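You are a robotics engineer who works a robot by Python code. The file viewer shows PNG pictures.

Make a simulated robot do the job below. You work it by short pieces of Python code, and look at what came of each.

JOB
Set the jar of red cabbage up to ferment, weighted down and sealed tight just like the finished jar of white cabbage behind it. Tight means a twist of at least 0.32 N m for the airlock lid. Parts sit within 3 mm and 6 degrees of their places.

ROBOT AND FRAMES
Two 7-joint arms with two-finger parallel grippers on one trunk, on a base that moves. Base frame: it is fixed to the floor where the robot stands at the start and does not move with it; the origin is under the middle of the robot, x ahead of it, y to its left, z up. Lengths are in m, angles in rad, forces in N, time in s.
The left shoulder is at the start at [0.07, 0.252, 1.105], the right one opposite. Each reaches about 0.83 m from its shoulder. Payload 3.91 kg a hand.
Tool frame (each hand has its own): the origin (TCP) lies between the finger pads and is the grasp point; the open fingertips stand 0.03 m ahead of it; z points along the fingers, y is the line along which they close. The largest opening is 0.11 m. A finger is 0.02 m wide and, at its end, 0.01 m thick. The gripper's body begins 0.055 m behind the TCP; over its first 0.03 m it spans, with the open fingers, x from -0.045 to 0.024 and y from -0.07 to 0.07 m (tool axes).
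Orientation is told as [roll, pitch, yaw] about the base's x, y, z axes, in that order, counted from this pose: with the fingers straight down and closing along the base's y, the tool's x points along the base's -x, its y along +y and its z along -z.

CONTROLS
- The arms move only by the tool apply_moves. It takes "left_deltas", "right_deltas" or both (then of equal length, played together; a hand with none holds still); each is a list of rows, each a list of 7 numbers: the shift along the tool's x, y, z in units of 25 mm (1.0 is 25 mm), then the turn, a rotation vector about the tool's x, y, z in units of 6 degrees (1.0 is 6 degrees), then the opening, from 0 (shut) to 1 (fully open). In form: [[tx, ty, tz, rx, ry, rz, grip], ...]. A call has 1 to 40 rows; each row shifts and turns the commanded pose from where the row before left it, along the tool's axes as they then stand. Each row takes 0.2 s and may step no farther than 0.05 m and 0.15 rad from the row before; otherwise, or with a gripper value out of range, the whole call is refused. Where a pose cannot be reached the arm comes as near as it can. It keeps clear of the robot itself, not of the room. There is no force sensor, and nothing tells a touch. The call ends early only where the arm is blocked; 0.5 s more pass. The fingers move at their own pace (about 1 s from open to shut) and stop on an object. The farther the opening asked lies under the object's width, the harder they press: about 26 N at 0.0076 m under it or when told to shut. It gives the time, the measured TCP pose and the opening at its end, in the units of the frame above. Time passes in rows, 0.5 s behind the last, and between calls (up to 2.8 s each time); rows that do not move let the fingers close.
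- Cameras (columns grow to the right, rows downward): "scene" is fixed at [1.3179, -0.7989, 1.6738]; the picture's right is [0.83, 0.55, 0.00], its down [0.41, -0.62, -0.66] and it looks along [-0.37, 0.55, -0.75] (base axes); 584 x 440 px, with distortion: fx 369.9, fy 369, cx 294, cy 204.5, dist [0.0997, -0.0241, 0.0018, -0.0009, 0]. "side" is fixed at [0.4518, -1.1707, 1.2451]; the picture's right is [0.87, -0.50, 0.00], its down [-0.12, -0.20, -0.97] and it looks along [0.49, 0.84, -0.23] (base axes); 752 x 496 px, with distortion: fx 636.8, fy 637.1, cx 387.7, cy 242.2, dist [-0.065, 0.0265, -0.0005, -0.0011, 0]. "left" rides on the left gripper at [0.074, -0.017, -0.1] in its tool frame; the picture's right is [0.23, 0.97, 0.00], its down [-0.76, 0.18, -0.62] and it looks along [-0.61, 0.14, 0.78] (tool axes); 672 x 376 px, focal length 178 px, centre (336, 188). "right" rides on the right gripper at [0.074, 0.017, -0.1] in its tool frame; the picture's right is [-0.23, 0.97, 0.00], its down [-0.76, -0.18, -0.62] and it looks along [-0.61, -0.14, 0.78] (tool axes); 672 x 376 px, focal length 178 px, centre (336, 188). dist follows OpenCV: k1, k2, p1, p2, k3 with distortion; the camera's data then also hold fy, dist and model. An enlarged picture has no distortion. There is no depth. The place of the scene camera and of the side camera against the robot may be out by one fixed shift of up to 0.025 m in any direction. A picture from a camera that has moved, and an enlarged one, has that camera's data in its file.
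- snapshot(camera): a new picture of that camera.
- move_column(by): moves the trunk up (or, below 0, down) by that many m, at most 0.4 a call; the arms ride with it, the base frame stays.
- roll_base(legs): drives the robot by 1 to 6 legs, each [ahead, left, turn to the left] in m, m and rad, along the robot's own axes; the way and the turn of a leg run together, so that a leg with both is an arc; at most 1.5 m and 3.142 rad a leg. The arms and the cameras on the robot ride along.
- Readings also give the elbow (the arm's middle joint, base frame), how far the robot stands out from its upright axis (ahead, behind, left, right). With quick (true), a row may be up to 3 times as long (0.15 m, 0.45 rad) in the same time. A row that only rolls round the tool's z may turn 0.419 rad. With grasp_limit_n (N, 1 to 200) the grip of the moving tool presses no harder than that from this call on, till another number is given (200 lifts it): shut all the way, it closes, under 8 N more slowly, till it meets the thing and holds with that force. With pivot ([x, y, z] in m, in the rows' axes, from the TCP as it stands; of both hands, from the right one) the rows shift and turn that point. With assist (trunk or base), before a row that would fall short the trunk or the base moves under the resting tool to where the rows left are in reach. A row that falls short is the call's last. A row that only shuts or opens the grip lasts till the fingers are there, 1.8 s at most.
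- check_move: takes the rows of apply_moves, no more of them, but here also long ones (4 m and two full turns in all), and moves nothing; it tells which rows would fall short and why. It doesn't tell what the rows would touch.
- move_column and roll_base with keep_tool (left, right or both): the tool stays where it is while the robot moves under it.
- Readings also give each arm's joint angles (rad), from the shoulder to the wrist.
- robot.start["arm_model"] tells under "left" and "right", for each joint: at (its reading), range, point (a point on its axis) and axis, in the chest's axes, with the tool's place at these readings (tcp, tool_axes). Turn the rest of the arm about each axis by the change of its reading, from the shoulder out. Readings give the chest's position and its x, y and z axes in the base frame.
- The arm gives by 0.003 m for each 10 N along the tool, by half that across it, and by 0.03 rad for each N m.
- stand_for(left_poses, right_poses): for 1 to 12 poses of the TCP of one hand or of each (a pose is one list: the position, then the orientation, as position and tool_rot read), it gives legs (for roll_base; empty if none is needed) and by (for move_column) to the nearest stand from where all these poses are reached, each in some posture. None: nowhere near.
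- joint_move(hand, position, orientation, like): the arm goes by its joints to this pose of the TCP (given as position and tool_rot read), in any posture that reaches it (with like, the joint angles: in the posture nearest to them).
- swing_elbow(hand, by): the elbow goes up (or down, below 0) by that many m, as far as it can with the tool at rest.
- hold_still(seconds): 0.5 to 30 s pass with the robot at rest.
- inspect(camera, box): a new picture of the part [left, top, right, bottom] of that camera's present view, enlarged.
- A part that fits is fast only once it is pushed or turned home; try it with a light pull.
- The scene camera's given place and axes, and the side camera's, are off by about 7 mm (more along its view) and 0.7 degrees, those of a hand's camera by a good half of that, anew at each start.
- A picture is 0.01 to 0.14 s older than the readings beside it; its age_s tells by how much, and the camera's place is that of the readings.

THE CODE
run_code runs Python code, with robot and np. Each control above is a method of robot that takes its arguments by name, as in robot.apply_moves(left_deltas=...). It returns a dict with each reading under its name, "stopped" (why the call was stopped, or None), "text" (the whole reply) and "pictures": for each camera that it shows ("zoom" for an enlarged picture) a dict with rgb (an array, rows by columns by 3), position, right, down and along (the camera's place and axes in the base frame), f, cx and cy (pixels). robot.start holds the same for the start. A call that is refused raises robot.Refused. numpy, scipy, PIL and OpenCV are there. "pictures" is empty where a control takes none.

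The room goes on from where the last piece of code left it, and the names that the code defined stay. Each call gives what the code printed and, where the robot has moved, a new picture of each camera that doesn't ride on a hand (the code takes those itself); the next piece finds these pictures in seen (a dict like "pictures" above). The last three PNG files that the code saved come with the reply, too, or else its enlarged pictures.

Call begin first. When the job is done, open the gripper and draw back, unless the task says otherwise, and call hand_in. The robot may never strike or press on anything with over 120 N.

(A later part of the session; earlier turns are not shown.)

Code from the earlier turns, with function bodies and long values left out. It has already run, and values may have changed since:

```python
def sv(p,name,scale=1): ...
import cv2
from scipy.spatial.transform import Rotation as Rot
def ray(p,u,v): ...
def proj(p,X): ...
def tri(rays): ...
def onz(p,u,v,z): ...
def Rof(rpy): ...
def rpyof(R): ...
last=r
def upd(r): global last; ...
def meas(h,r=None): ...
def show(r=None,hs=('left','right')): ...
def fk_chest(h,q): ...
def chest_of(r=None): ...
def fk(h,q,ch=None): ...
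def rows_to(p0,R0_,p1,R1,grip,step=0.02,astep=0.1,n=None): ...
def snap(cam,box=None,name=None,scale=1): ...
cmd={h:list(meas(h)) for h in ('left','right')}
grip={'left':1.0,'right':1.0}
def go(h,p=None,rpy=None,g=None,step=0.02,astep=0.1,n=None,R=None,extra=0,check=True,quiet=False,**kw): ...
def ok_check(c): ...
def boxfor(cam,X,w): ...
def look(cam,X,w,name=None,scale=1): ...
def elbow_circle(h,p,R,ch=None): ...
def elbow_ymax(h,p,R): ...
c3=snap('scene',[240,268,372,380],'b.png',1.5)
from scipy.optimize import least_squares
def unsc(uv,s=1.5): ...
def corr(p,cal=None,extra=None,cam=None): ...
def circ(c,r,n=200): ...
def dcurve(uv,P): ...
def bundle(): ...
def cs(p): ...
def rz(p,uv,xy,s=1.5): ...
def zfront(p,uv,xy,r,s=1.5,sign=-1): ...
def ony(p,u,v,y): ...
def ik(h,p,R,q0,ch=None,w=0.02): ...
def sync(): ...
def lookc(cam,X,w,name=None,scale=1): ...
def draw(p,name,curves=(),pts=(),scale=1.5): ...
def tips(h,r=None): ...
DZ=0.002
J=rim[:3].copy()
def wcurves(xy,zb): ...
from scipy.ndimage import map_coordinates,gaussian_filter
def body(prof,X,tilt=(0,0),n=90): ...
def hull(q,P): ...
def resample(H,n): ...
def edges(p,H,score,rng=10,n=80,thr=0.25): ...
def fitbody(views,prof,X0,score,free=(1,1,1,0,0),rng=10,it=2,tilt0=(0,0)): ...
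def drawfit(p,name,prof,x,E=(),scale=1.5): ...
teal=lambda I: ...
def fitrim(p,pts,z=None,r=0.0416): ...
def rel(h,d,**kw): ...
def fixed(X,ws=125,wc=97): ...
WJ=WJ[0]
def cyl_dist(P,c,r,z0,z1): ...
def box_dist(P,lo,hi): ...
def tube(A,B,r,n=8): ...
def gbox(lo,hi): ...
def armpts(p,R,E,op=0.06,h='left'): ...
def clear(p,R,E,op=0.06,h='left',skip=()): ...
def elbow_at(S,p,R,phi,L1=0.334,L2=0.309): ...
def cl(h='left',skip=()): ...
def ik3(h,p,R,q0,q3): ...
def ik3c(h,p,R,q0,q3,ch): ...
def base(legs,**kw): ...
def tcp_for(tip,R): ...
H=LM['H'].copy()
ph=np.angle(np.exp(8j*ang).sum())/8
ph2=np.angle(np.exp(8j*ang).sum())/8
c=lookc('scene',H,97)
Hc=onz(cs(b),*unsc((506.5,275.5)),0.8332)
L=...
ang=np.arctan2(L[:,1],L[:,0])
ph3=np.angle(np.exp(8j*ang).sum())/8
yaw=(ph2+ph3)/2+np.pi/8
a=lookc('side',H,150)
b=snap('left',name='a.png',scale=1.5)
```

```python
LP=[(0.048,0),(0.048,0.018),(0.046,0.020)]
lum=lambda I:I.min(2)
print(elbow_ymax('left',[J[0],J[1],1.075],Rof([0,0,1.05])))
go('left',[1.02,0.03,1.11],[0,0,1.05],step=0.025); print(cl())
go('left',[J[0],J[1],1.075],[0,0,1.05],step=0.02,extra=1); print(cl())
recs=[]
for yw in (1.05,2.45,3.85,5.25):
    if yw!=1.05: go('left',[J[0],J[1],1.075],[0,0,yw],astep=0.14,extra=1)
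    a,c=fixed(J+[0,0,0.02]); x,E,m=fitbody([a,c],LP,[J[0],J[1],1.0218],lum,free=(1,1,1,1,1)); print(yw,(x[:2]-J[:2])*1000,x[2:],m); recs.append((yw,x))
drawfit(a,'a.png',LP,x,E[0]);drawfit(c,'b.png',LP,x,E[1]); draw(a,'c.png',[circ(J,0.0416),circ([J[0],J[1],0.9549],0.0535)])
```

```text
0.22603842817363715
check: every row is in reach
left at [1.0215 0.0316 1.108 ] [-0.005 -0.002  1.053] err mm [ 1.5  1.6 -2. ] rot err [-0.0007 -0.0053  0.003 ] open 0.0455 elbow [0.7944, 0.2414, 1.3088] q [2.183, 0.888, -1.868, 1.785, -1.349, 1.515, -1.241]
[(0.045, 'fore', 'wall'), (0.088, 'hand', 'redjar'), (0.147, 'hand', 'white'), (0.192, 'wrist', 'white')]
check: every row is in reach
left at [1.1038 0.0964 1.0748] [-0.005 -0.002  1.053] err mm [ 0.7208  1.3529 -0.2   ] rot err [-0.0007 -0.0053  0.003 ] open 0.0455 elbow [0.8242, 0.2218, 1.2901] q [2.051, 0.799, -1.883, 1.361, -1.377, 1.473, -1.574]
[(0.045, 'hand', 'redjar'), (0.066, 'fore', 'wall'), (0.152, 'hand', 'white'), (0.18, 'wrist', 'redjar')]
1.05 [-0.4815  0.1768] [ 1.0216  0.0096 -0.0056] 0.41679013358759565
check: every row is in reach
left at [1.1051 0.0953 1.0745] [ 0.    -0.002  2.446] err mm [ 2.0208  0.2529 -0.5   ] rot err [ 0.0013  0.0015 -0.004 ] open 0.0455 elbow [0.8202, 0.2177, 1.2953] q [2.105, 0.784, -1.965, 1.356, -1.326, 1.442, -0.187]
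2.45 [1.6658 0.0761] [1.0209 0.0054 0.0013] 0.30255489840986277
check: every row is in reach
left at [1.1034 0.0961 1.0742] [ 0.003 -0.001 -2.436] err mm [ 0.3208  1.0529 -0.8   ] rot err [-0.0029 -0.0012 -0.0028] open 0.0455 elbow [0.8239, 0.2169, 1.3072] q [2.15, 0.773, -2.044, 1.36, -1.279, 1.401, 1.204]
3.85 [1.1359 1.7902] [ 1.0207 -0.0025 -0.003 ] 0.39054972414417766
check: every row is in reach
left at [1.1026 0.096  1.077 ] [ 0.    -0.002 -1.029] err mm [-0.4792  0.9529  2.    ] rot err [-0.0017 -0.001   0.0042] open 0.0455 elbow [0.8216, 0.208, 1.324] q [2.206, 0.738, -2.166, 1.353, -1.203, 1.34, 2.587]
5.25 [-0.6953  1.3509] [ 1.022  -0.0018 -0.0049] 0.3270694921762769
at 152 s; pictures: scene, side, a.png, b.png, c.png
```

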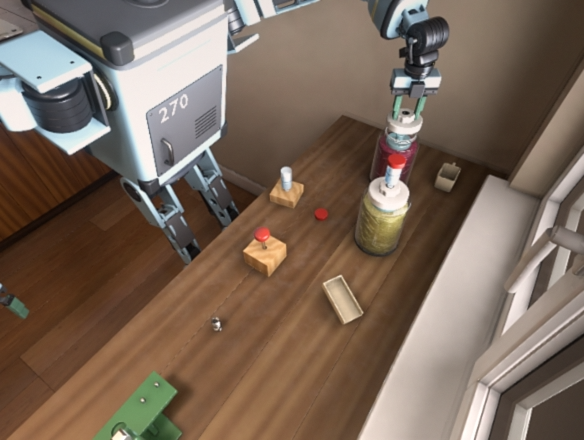

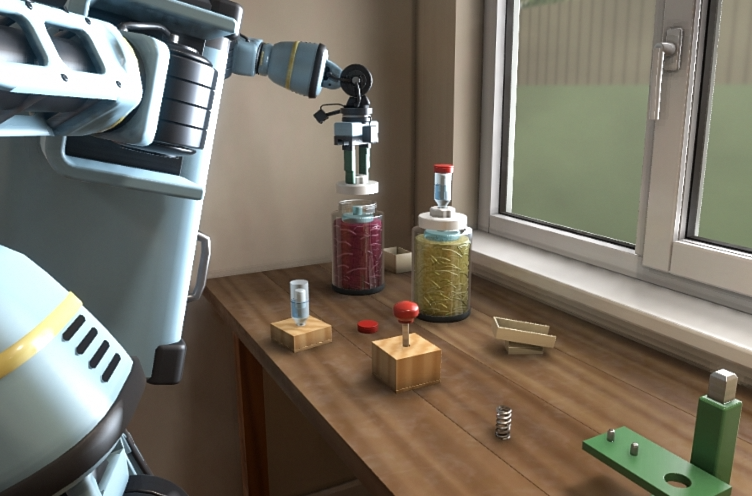

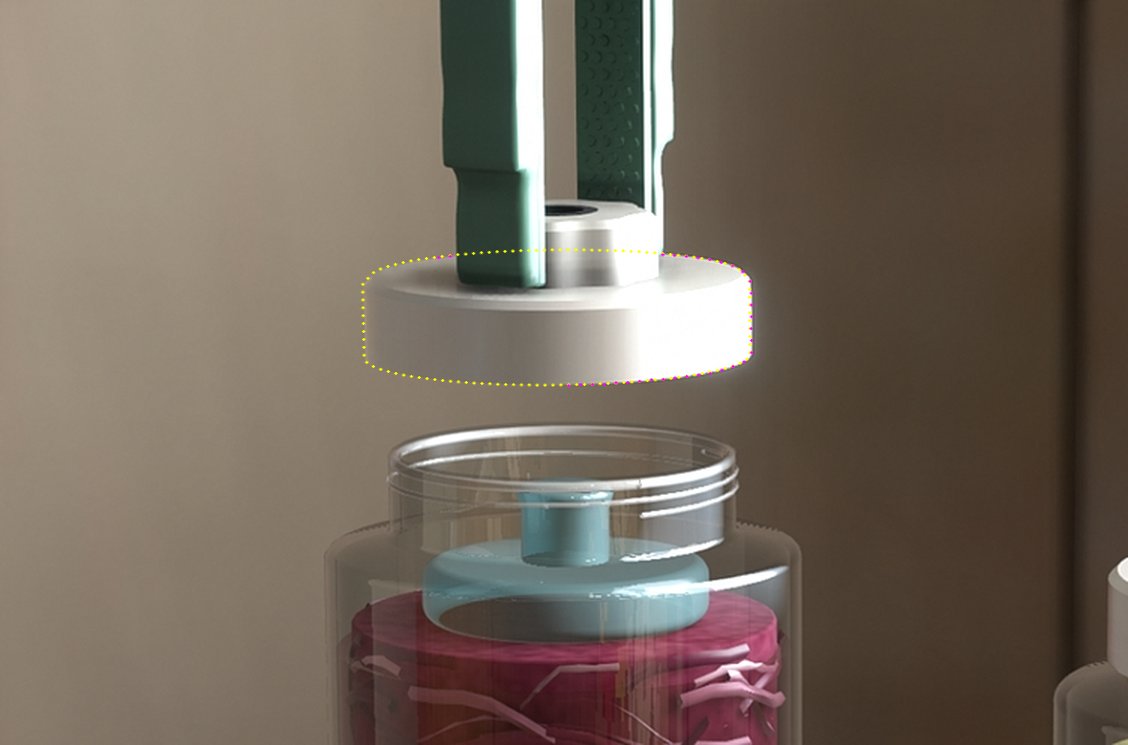

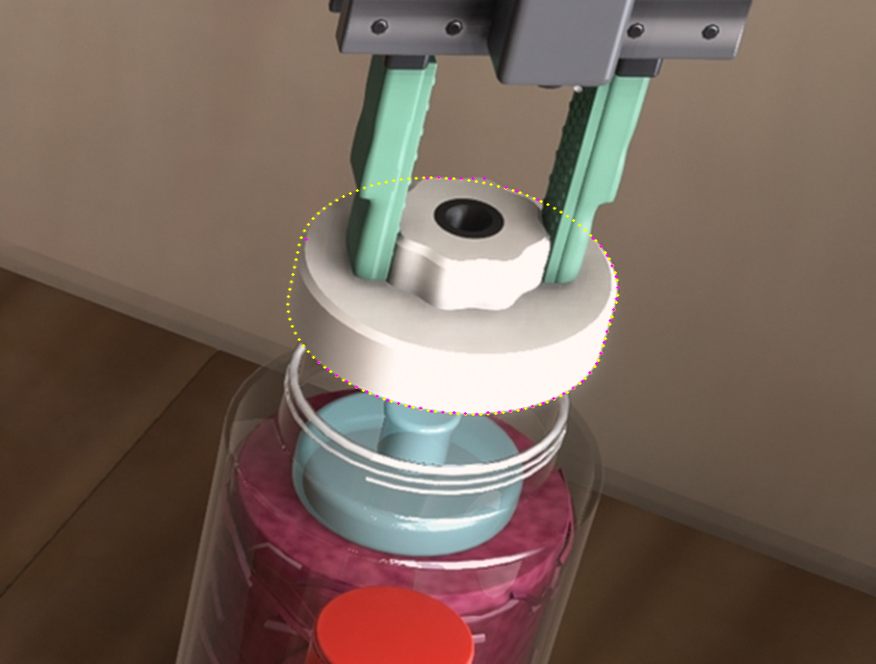

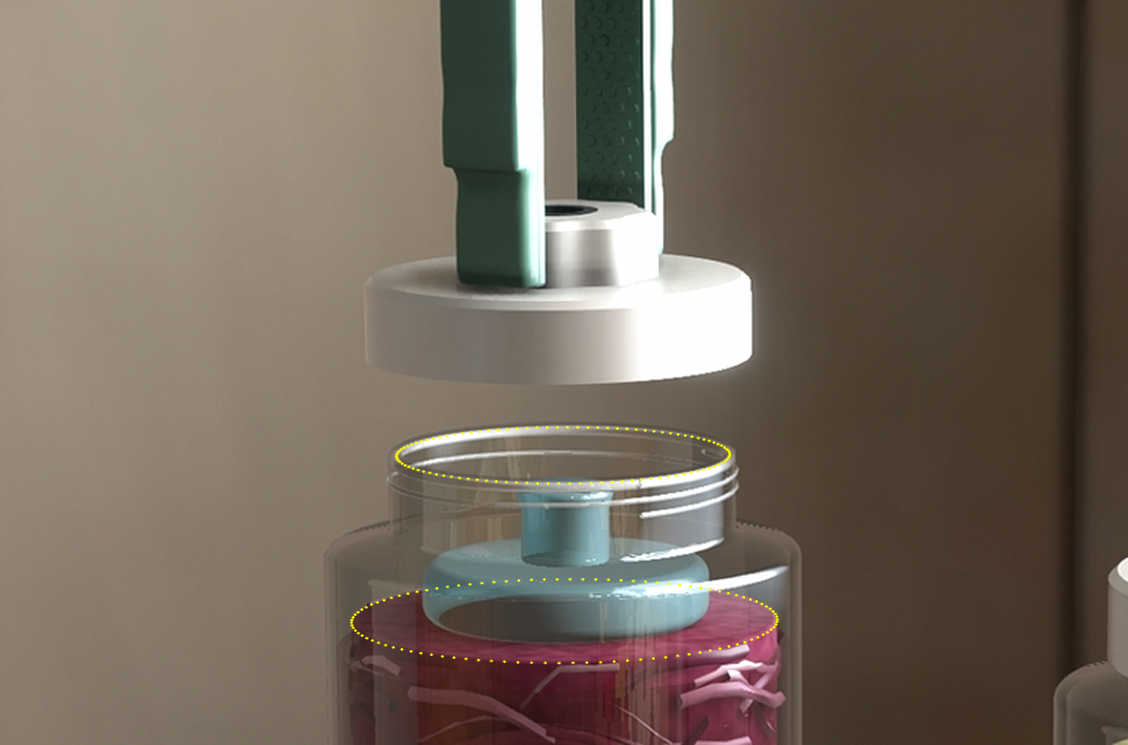

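```python
def Rz2(a): return np.array([[np.cos(a),-np.sin(a)],[np.sin(a),np.cos(a)]])
A=np.vstack([np.hstack([np.eye(2),Rz2(y)]) for y,x in recs]); bb=np.concatenate([x[:2]-J[:2] for y,x in recs])
sol=np.linalg.lstsq(A,bb,rcond=None)[0]; print(sol*1000,(A@sol-bb)*1000)
def lidxy(y): return J[:2]-sol[:2]-Rz2(y)@sol[2:]
ZO=1.075-1.0215
yw=5.45
def lidfit(z0,names=False):
    global a,c
    a,c=fixed(J-[0,0,0.01]); x,E,m=fitbody([a,c],LP,[J[0],J[1],z0],lum,free=(1,1,1,1,1))
    if names: drawfit(a,'a.png',LP,x,E[0]);drawfit(c,'b.png',LP,x,E[1])
    return x,m
def lidrep(z0,names=False):
    x,m=lidfit(z0,names); pm,Rm=meas('left'); er=Rot.from_matrix(Rm@cmd['left'][1].T).as_rotvec()
    print('cmd bottom %.4f seen %.4f'%(cmd['left'][0][2]-ZO,x[2]),'xy',np.round((x[:2]-J[:2])*1000,1),'tilt',np.round(x[3:],3),'fit %.2f'%m,'| arm err',np.round((pm-cmd['left'][0])*1000,1),np.round(er,4),'open',last['left_opening'],'q7',last['left_joint angles'][6]); return x
go('left',[*lidxy(yw),1.001+ZO],[0,0,yw],step=0.007,extra=1); x=lidrep(1.001)
for zb in (0.995,0.990,0.987,0.985):
    go('left',[*lidxy(yw),zb+ZO],step=0.002,extra=1,quiet=True); x=lidrep(max(zb,x[2]-0.004),True)
    if x[2]-zb>0.0015: break
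```

```text
[ 0.2527  0.824  -1.1824 -0.1785] [ 0.3007 -0.4672 -0.3886  0.1313 -0.1014 -0.0614  0.1892  0.3973]
check: every row is in reach
left at [1.1044 0.0933 1.0544] [-0.004 -0.001 -0.832] err mm [ 0.6463 -0.1681 -0.1   ] rot err [-0.0034  0.0023  0.0012] open 0.0455 elbow [0.8269, 0.2061, 1.3193] q [2.176, 0.726, -2.187, 1.351, -1.206, 1.297, 2.787]
cmd bottom 1.0010 seen 1.0012 xy [ 0.6 -1.1] tilt [-0.    -0.002] fit 0.42 | arm err [ 0.6 -0.2 -0.1] [-0.0034  0.0023  0.0012] open 0.0455 q7 2.787
cmd bottom 0.9950 seen 0.9968 xy [ 0.6 -0.4] tilt [ 0.011 -0.015] fit 0.44 | arm err [ 1.2 -0.5  3.2] [-0.0006  0.0022 -0.0008] open 0.0455 q7 2.786
at 154 s; pictures: scene, side, a.png, b.png
```

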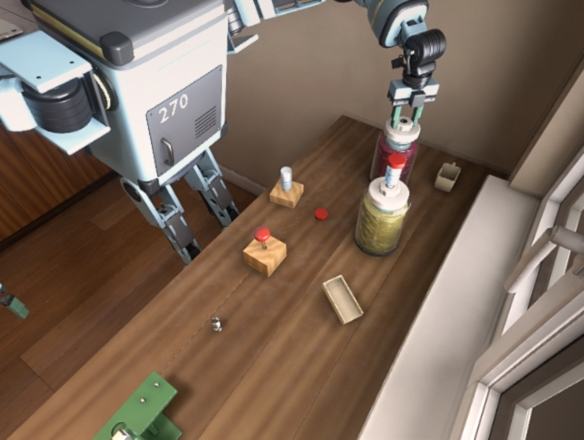

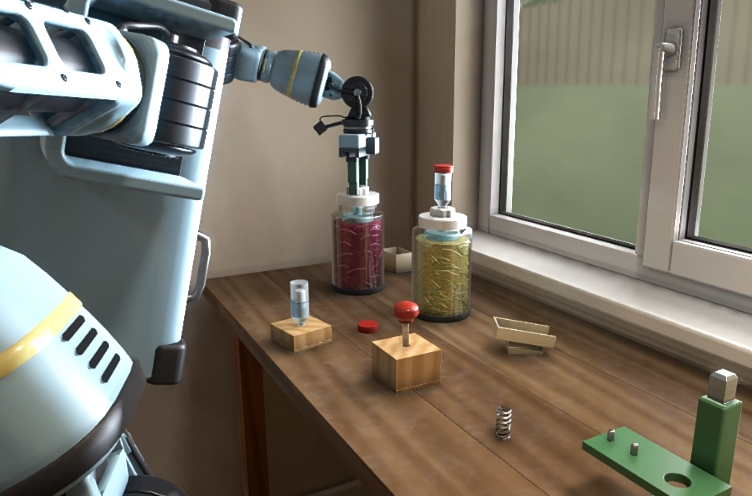

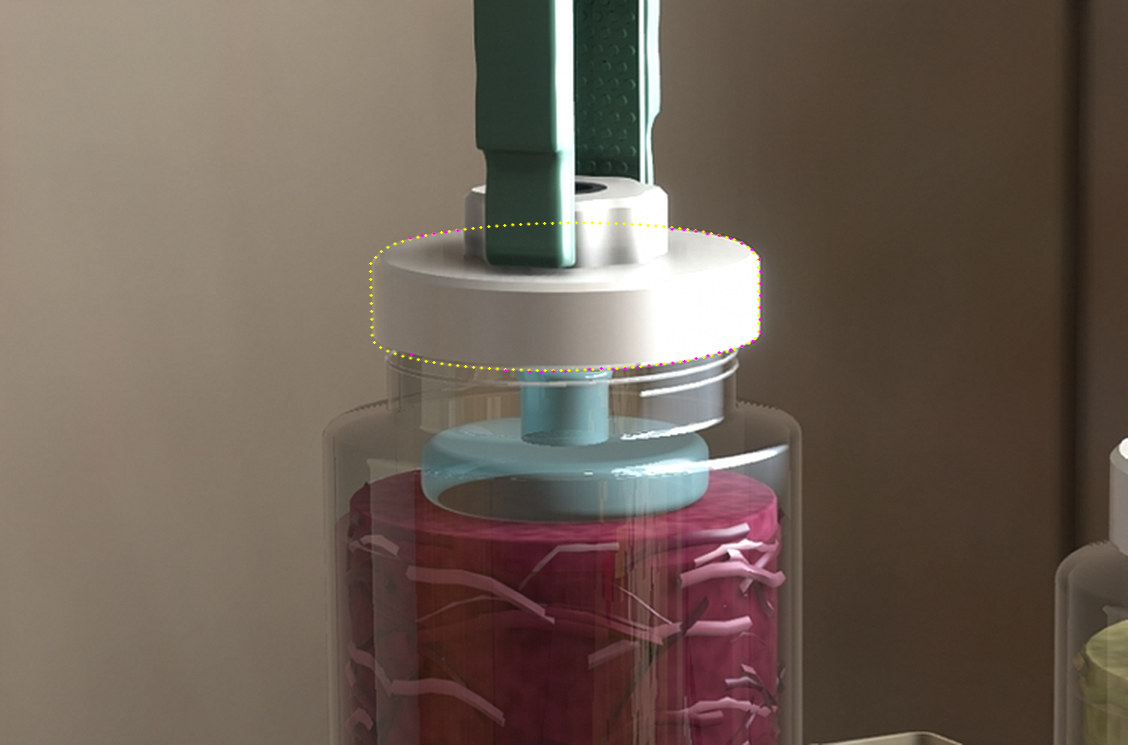

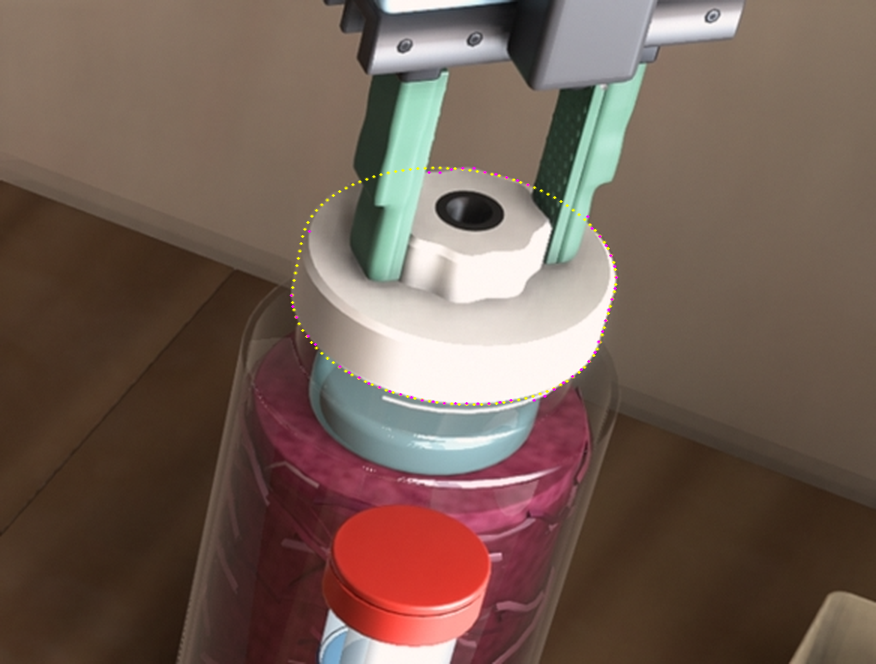

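```python
go('left',[*lidxy(yw),1.000+ZO],step=0.003,extra=1,quiet=True)
def edges(p,H,score,rng=10,n=100,thr=0.12):
    I=np.asarray(p['rgb'],float); P,N=resample(H,n); t=np.arange(-rng,rng+.01,0.25); out=[]
    S=[gaussian_filter(score(I),0.7)] if score else [gaussian_filter(np.sqrt(I[...,k])*16,0.7) for k in range(3)]
    for u,nn in zip(P,N):
        L=u+t[:,None]*nn
        if L.min()<1 or (L[:,0]>I.shape[1]-2).any() or (L[:,1]>I.shape[0]-2).any(): continue
        G=np.array([-np.gradient(map_coordinates(s,[L[:,1],L[:,0]],order=1)) for s in S]); g=G[0] if score else np.linalg.norm(G,axis=0); i=g.argmax()
        if 1<i<len(t)-2: out.append((*L[i],g[i]))
    out=np.array(out); return out[out[:,2]>thr*np.percentile(out[:,2],80),:2]
a,c=fixed(J-[0,0,0.015])
x,E,m=fitbody([a,c],LP,[J[0],J[1],1.0],None,free=(1,1,1,1,1),rng=5); print('lid',(x[:2]-J[:2])*1000,x[2:],m)
drawfit(a,'a.png',LP,x,E[0],2);drawfit(c,'b.png',LP,x,E[1],2)
JP=[(0.06,0.02),(0.06,0.168)]
aj,cj=lookc('side',J-[0,0,0.1],190),lookc('scene',J-[0,0,0.08],120)
xj,E,m=fitbody([aj,cj],JP,[J[0],J[1],0.7975],None,free=(1,1,0,0,0),rng=4); print('jar',(xj[:2]-J[:2])*1000,m)
drawfit(cj,'c.png',JP,xj,E[1],2)
```

```text
lid [0.0498 0.1406] [ 0.9995  0.0185 -0.0134] 0.5728937608952939
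jar [0.1877 0.3081] 0.46413966437429305
at 155 s; pictures: scene, side, a.png, b.png, c.png
```

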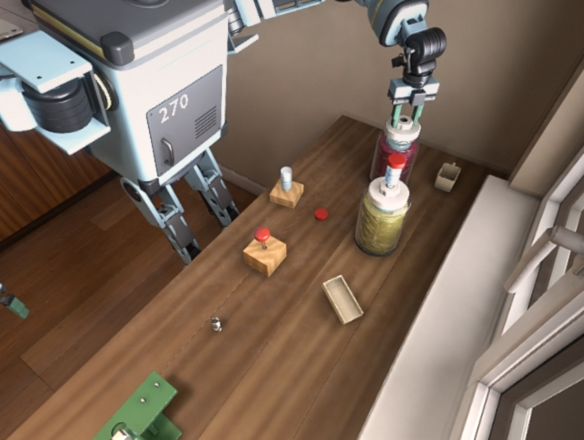

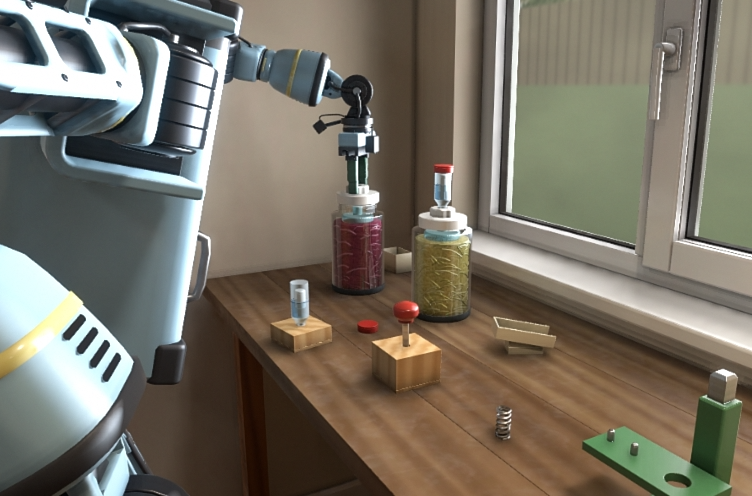

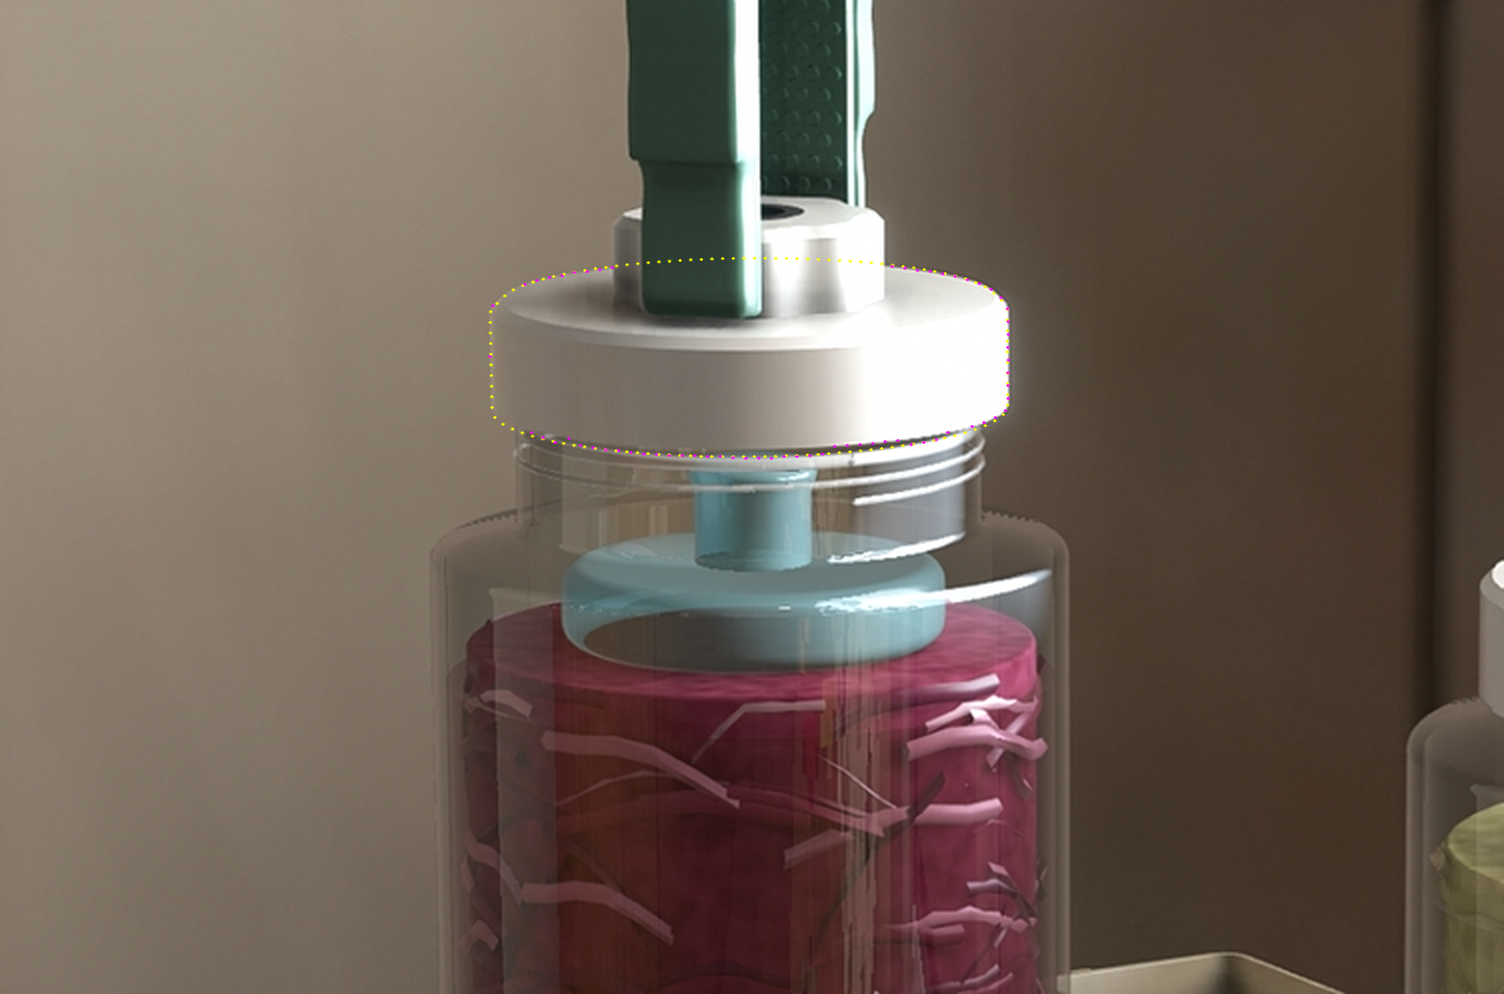

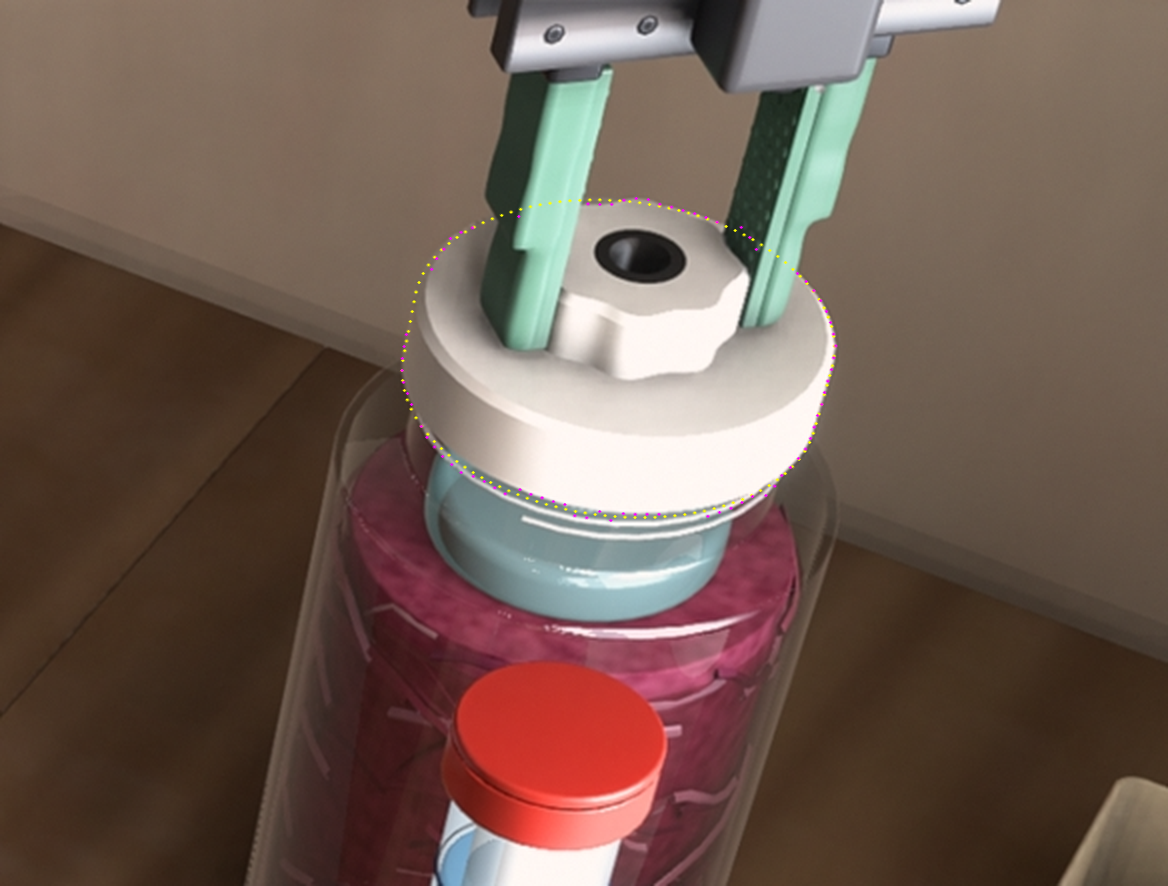

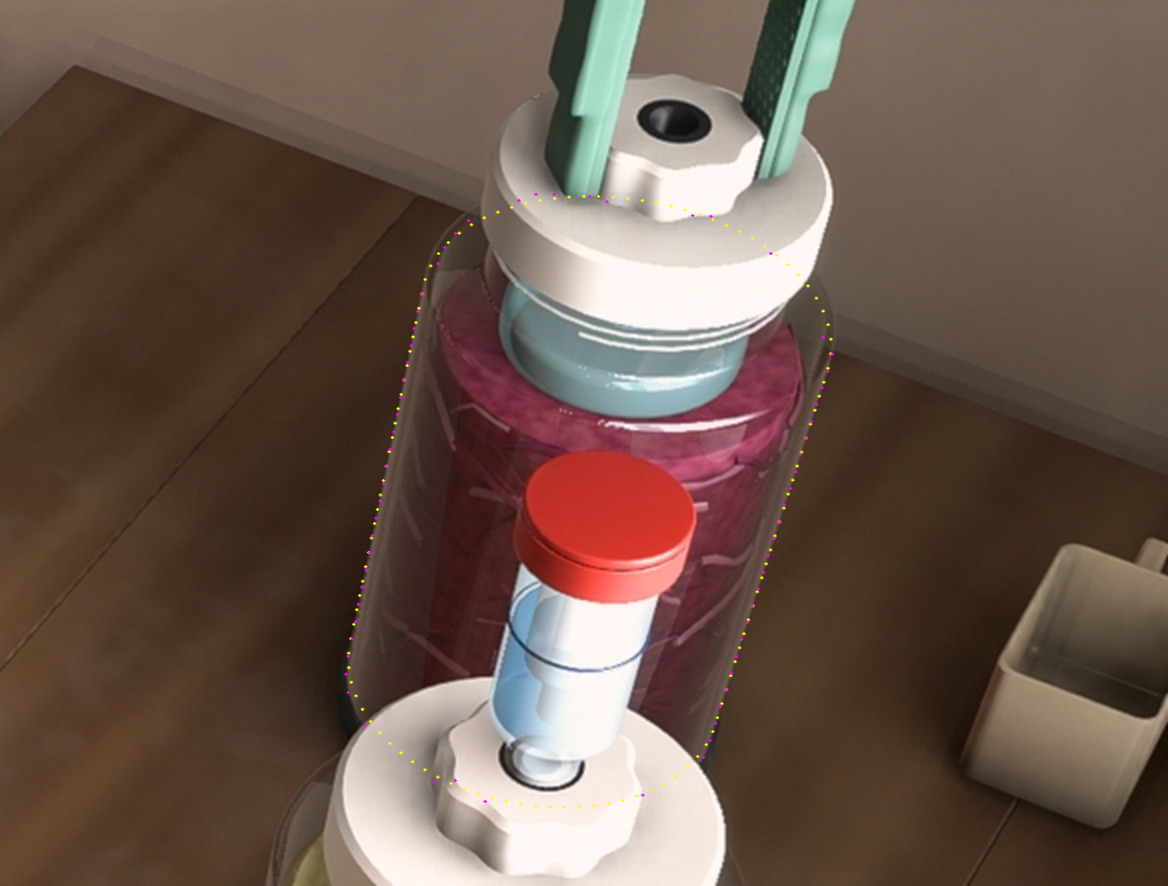

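```python
def grommet(p,X):
    q=cs(p); u=proj(q,X)[0]; I=np.asarray(p['rgb'],float).mean(2); r=np.abs(proj(q,circ(X,0.016))-u).max(0)
    x0,x1,y0,y1=[int(v) for v in (u[0]-r[0],u[0]+r[0],u[1]-r[1],u[1]+r[1])]; s=6
    sub=cv2.resize(I[y0:y1,x0:x1],None,fx=s,fy=s,interpolation=cv2.INTER_CUBIC); th=(np.percentile(sub,85)+np.percentile(sub,15))/2
    m=(sub<th).astype(np.uint8); cs_,_=cv2.findContours(m,cv2.RETR_EXTERNAL,cv2.CHAIN_APPROX_NONE)
    ctr=np.array(sub.shape[::-1])/2; k=[c_ for c_ in cs_ if cv2.pointPolygonTest(c_,tuple(map(float,ctr)),False)>=0][0]
    P=(k[:,0]+0.5)/s-0.5+[x0,y0]; Q=np.array([onz(q,*v,X[2]) for v in P[::5]])[:,:2]
    f=least_squares(lambda y:np.linalg.norm(Q-y[:2],axis=1)-y[2],[X[0],X[1],0.0105],x_scale=1e-3,loss='cauchy',f_scale=0.0003); return f.x
print('on table, scene',grommet(c3,H),'H',H)
print('front edges z',[zfront(a,u,J,0.048,2) for u in [(750,350),(750,451)]], 'sides',rz(a,(491,360),J,2),rz(a,(1009,360),J,2),'neck',rz(a,(517,495),J,2),rz(a,(982,495),J,2))
for z in (1.0347,1.0357,1.0367): print(z,(grommet(c,np.array([J[0],J[1],z]))-[J[0],J[1],0])*1000)
b=lookc('left',J,330); print('hand',(grommet(b,np.array([J[0],J[1],1.0357+DZ*0]))-[J[0],J[1],0])*1000)
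draw(b,'a.png',[circ([J[0],J[1],1.018],0.048),circ([J[0],J[1],0.968],0.06),circ([J[0],J[1],0.9549],0.0535),circ([J[0],J[1],0.805],0.0615)],scale=2)
```

```text
on table, scene [ 1.1087 -0.5564  0.0103] H [ 1.1086 -0.5562  0.8332]
front edges z [1017.8, 999.4] sides [ -48.  1008.7] [  48.3 1008.2] neck [-43.5 983.2] [ 43.3 982.6]
1.0347 [-1.0225  2.6558 10.4036]
1.0357 [-0.6701  1.2379 10.3814]
1.0367 [-0.3184 -0.1935 10.3505]
hand [ 0.2241 -0.2726 10.3614]
at 155 s; pictures: a.png
```

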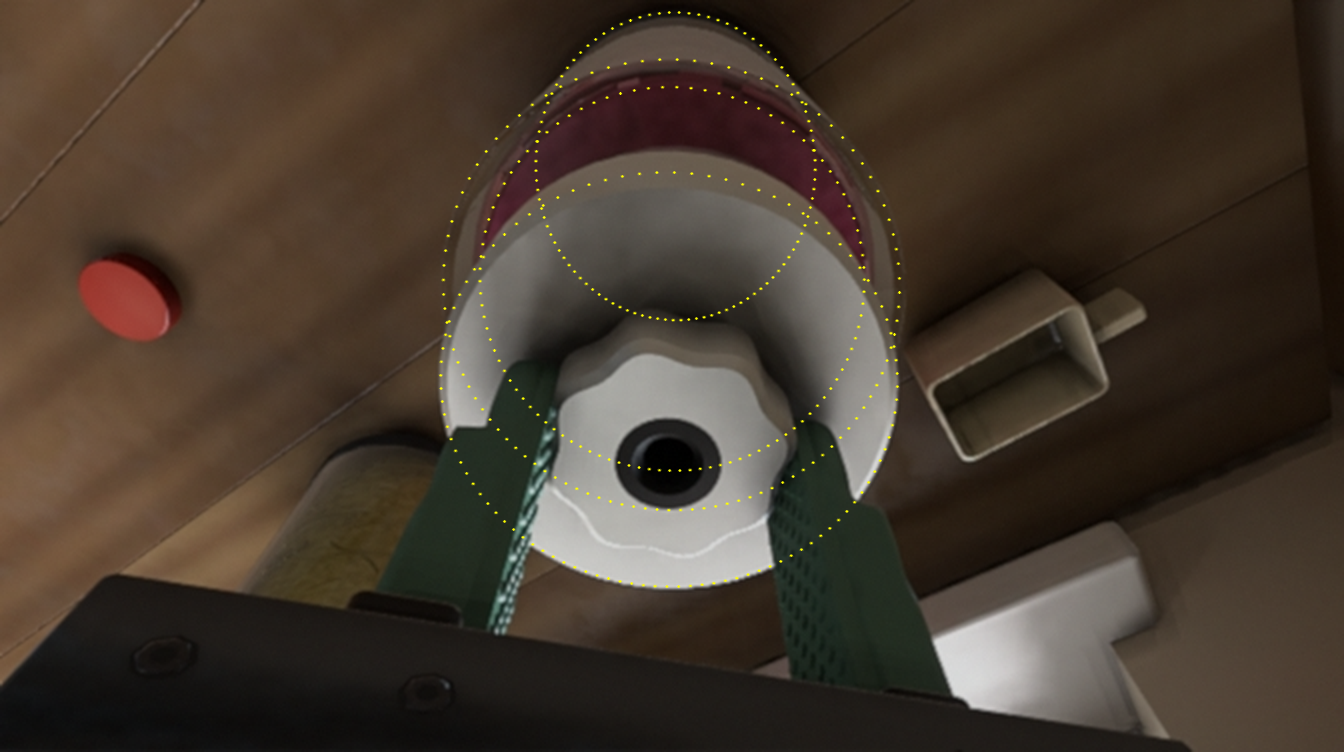

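```python
off=np.array([0.0004,0.0011])
for zb in (1.000,0.9945,0.990,0.987,0.985):
    go('left',[*(lidxy(yw)+off),zb+ZO],step=0.002,extra=1,quiet=True); x=lidrep(zb+0.001,True)
    if x[2]-zb>0.0018: break
```

```text
cmd bottom 1.0000 seen 0.9998 xy [0.7 0.6] tilt [ 0.002 -0.004] fit 0.37 | arm err [ 0.8  0.7 -0.3] [-0.0034  0.0023  0.0012] open 0.0455 q7 2.782
cmd bottom 0.9945 seen 0.9949 xy [0.8 0.6] tilt [ 0.003 -0.003] fit 0.47 | arm err [1.8 0.1 0.9] [-0.0034  0.0023 -0.0008] open 0.0455 q7 2.784
cmd bottom 0.9900 seen 0.9898 xy [1.  0.8] tilt [ 0.003 -0.004] fit 0.29 | arm err [1.8 0.1 0.9] [-0.0034  0.0023 -0.0008] open 0.0455 q7 2.784
cmd bottom 0.9870 seen 0.9864 xy [0.  1.1] tilt [ 0.001 -0.003] fit 0.28 | arm err [-0.7  0.4  0.1] [-0.0034  0.0023  0.0012] open 0.0455 q7 2.786
cmd bottom 0.9850 seen 0.9864 xy [0. 1.] tilt [ 0.001 -0.004] fit 0.27 | arm err [-0.7  0.3  2.1] [-0.0034  0.0023  0.0012] open 0.0455 q7 2.786
at 158 s; pictures: scene, side, a.png, b.png
```

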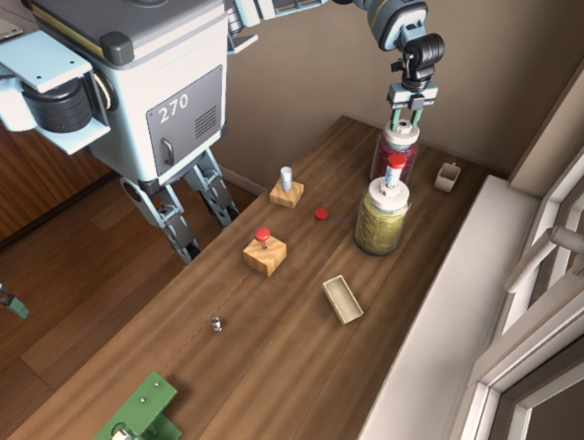

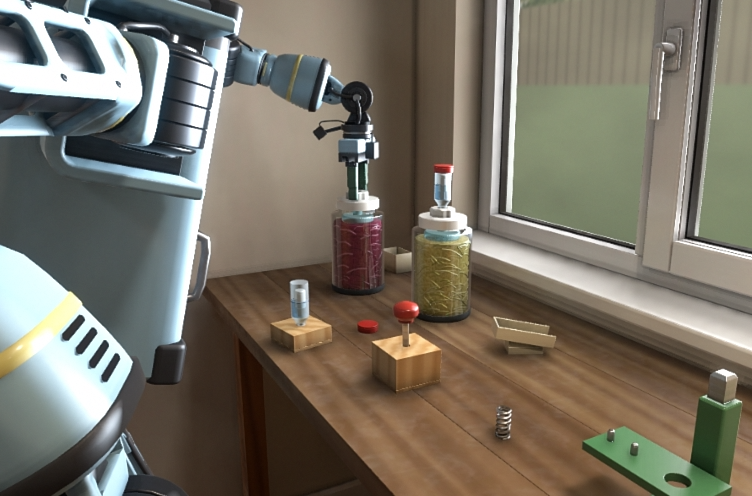

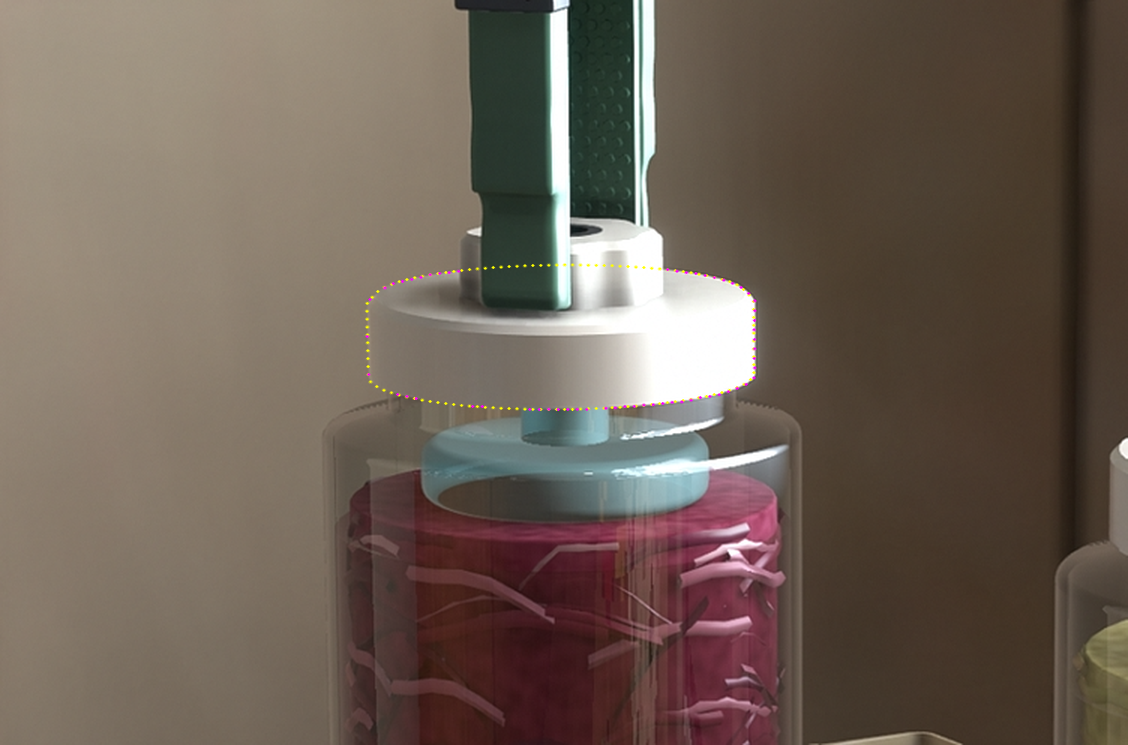

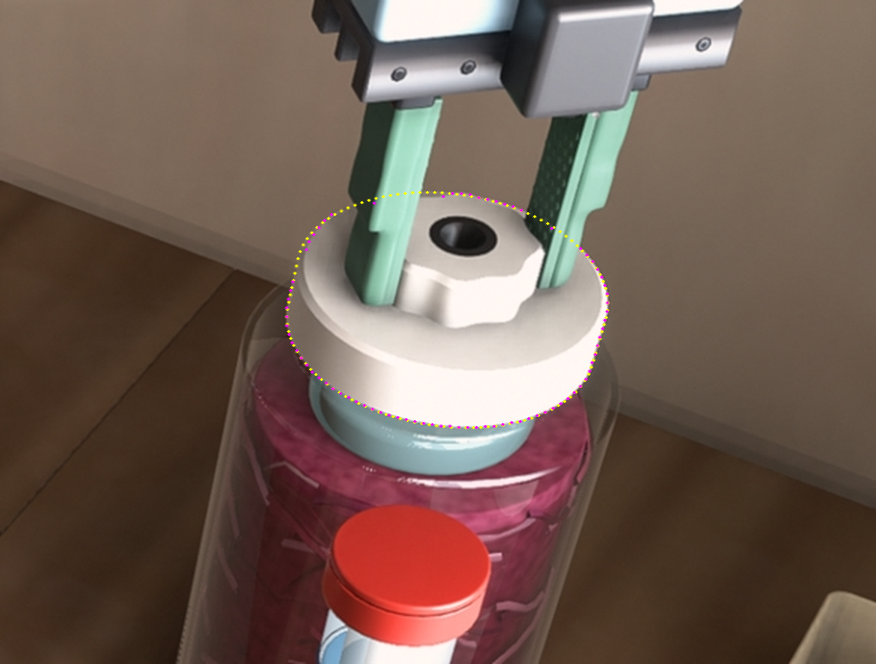

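```python
ar=lookc('side',WJ-[0,0,0.1],125); cr=lookc('scene',WJ-[0,0,0.1],97)
xr,E,m=fitbody([ar,cr],LP,[WJ[0],WJ[1],0.981],lum,free=(1,1,1,1,1)); print('reference lid',xr,m)
aref=a
def jarturn(p):
    T=np.asarray(aref['rgb'],np.float32)[365:470,270:450].mean(2); I=np.asarray(p['rgb'],np.float32)[355:480,200:520].mean(2)
    hp=lambda M:M-gaussian_filter(M,6)
    s=cv2.matchTemplate(hp(I),hp(T),cv2.TM_CCOEFF_NORMED); j,i=np.unravel_index(s.argmax(),s.shape)
    di=0.5*(s[j,i-1]-s[j,i+1])/(s[j,i-1]-2*s[j,i]+s[j,i+1]) if 0<i<s.shape[1]-1 else 0
    return round(float((i+di-70)/2.78/54*57.3),2),int(j-10),round(float(s.max()),2)
off=np.array([-0.0002,0.0012]); zl=0.9864
def turn(dy,press=0.002,astep=0.1,zpred=0.0006):
    global yw,zl
    n=max(1,int(np.ceil(abs(dy)/astep))); rows=[]; p,R=cmd['left']; z0=p[2]; z1=zl+dy*zpred-press+ZO
    for i in range(1,n+1):
        y=yw+dy*i/n; p1=np.array([*(lidxy(y)+off),z0+(z1-z0)*i/n]); R1=Rof([0,0,y]); rows+=rows_to(p,R,p1,R1,grip['left'],n=1); p,R=p1,R1
    rows+=[[0,0,0,0,0,0,grip['left']]]
    ck=robot.check_move(left_deltas=rows); assert ok_check(ck),ck['text']
    r=upd(robot.apply_moves(left_deltas=rows)); cmd['left']=[p,R]; yw+=dy
    print('yaw %.2f'%yw,end=' '); x=lidrep(zl+dy*zpred,True); zl=x[2]; print('    jar turn deg',jarturn(a)); return r
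for k in range(5):
    r=turn(-0.5)
    if r['stopped'] or abs(jarturn(a)[0])>1: break
```

```text
reference lid [ 1.17   -0.1414  0.9806  0.003  -0.0041] 0.3963555970152309
yaw 4.95 cmd bottom 0.9841 seen 0.9861 xy [0.  1.1] tilt [ 0.003 -0.003] fit 0.28 | arm err [1.  0.1 2.9] [-0.0036  0.0022  0.0032] open 0.0455 q7 2.297
    jar turn deg (0.0, 0, 0.98)
yaw 4.45 cmd bottom 0.9838 seen 0.9859 xy [0.  1.1] tilt [ 0.003 -0.005] fit 0.28 | arm err [1.2 0.6 2.7] [-0.0004  0.0022 -0.0008] open 0.0455 q7 1.803
    jar turn deg (-0.0, 0, 0.98)
yaw 3.95 cmd bottom 0.9836 seen 0.9855 xy [0.1 1.1] tilt [ 0.003 -0.005] fit 0.30 | arm err [1.4 1.4 1.5] [ 0.0007  0.0007 -0.0018] open 0.0455 q7 1.307
    jar turn deg (-0.01, 0, 0.98)
yaw 3.45 cmd bottom 0.9832 seen 0.9852 xy [0.1 1.1] tilt [ 0.003 -0.005] fit 0.30 | arm err [0.8 0.6 2.1] [ 0.001   0.0003 -0.0018] open 0.0455 q7 0.819
    jar turn deg (0.0, 0, 0.98)
yaw 2.95 cmd bottom 0.9829 seen 0.9848 xy [0. 1.] tilt [ 0.001 -0.003] fit 0.28 | arm err [1.4 0.5 2.8] [ 0.002  -0.0004 -0.001 ] open 0.0455 q7 0.321
    jar turn deg (0.01, 0, 0.98)
at 165 s; pictures: scene, side, a.png, b.png
```

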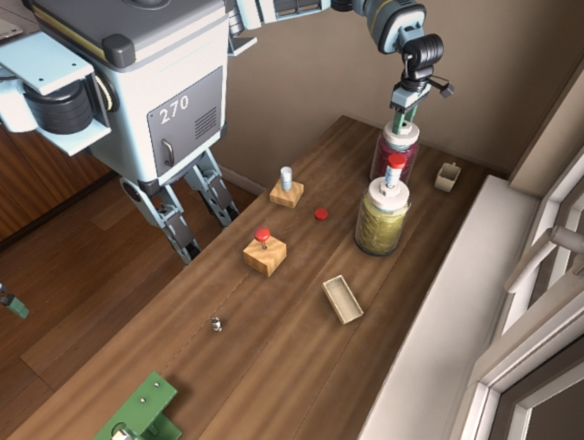

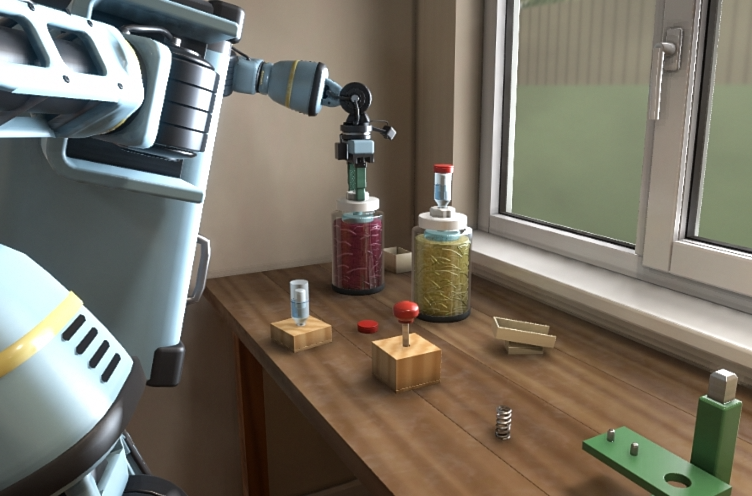

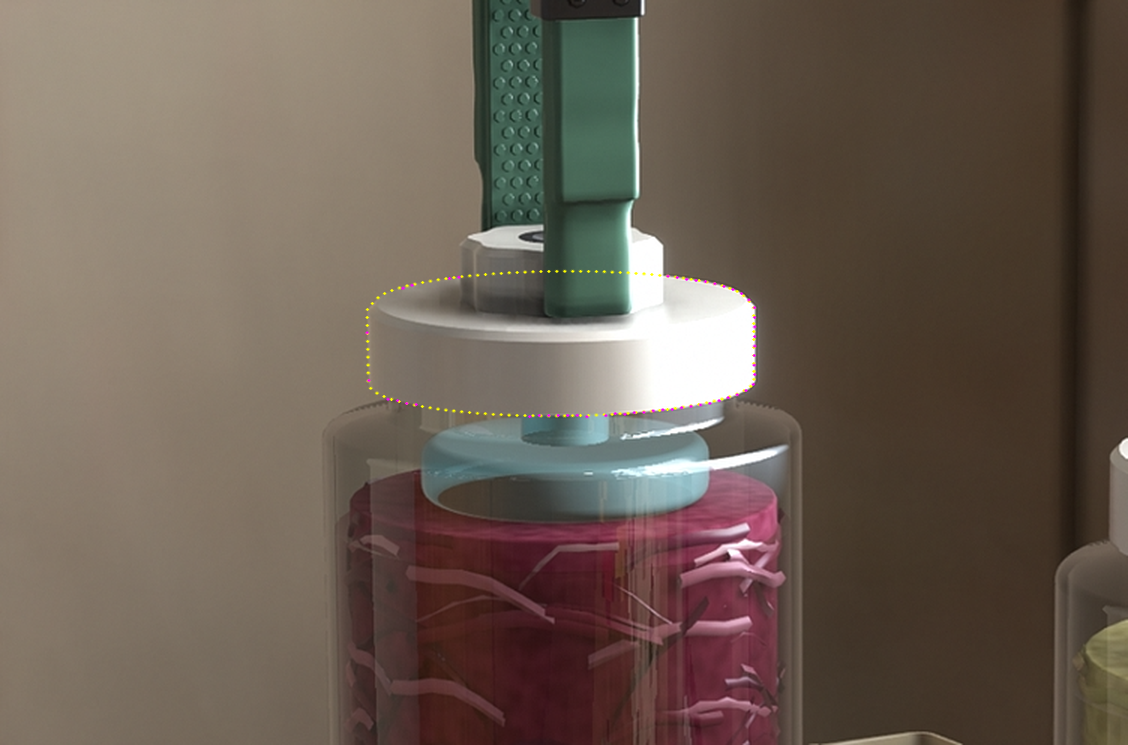

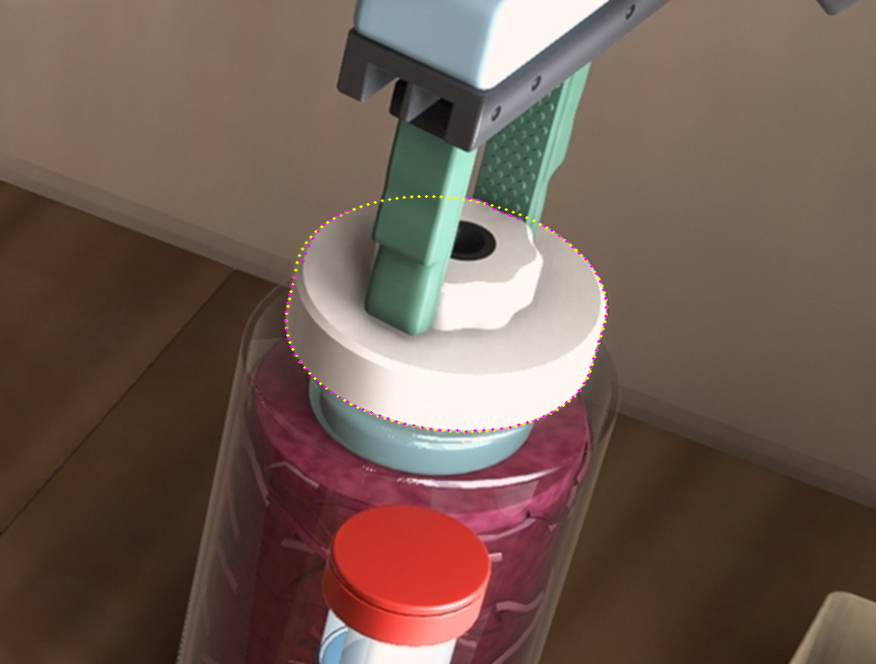

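```python
for k in range(6):
    r=turn(-0.5)
    if r['stopped'] or abs(jarturn(a)[0])>1: break
print(cl())
```

```text
yaw 2.45 cmd bottom 0.9825 seen 0.9845 xy [0.1 1. ] tilt [ 0.    -0.004] fit 0.26 | arm err [1.4 1.6 0.7] [ 0.0027  0.0017 -0.    ] open 0.0455 q7 -0.176
    jar turn deg (0.01, 0, 0.98)
yaw 1.95 cmd bottom 0.9822 seen 0.9842 xy [0.1 1. ] tilt [ 0.002 -0.004] fit 0.25 | arm err [1.5 1.5 0.7] [ 0.0033 -0.003  -0.002 ] open 0.0455 q7 -0.675
    jar turn deg (0.01, 0, 0.98)
yaw 1.45 cmd bottom 0.9819 seen 0.9840 xy [0.  1.1] tilt [ 0.003 -0.005] fit 0.24 | arm err [1.6 0.5 2. ] [ 0.0007 -0.0021 -0.003 ] open 0.0455 q7 -1.176
    jar turn deg (0.0, 0, 0.98)
yaw 0.95 cmd bottom 0.9817 seen 0.9836 xy [0.1 1.1] tilt [ 0.003 -0.005] fit 0.25 | arm err [0.8 1.3 1.6] [ 0.0002 -0.0014 -0.001 ] open 0.0455 q7 -1.676
    jar turn deg (0.01, 0, 0.98)
yaw 0.45 cmd bottom 0.9813 seen 0.9833 xy [0.1 1. ] tilt [ 0.002 -0.005] fit 0.27 | arm err [0.9 1.2 1.7] [-0.0005 -0.0013 -0.002 ] open 0.0455 q7 -2.178
    jar turn deg (0.01, 0, 0.98)
yaw -0.05 cmd bottom 0.9810 seen 0.9829 xy [0.1 1. ] tilt [ 0.001 -0.004] fit 0.29 | arm err [0.7 1.4 3.3] [-0.0032 -0.0038 -0.001 ] open 0.0455 q7 -2.67
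    jar turn deg (0.0, 0, 0.98)
[(0.008, 'hand', 'redjar'), (0.066, 'fore', 'wall'), (0.139, 'hand', 'white'), (0.143, 'wrist', 'redjar')]
at 173 s; pictures: scene, side, a.png, b.png
```

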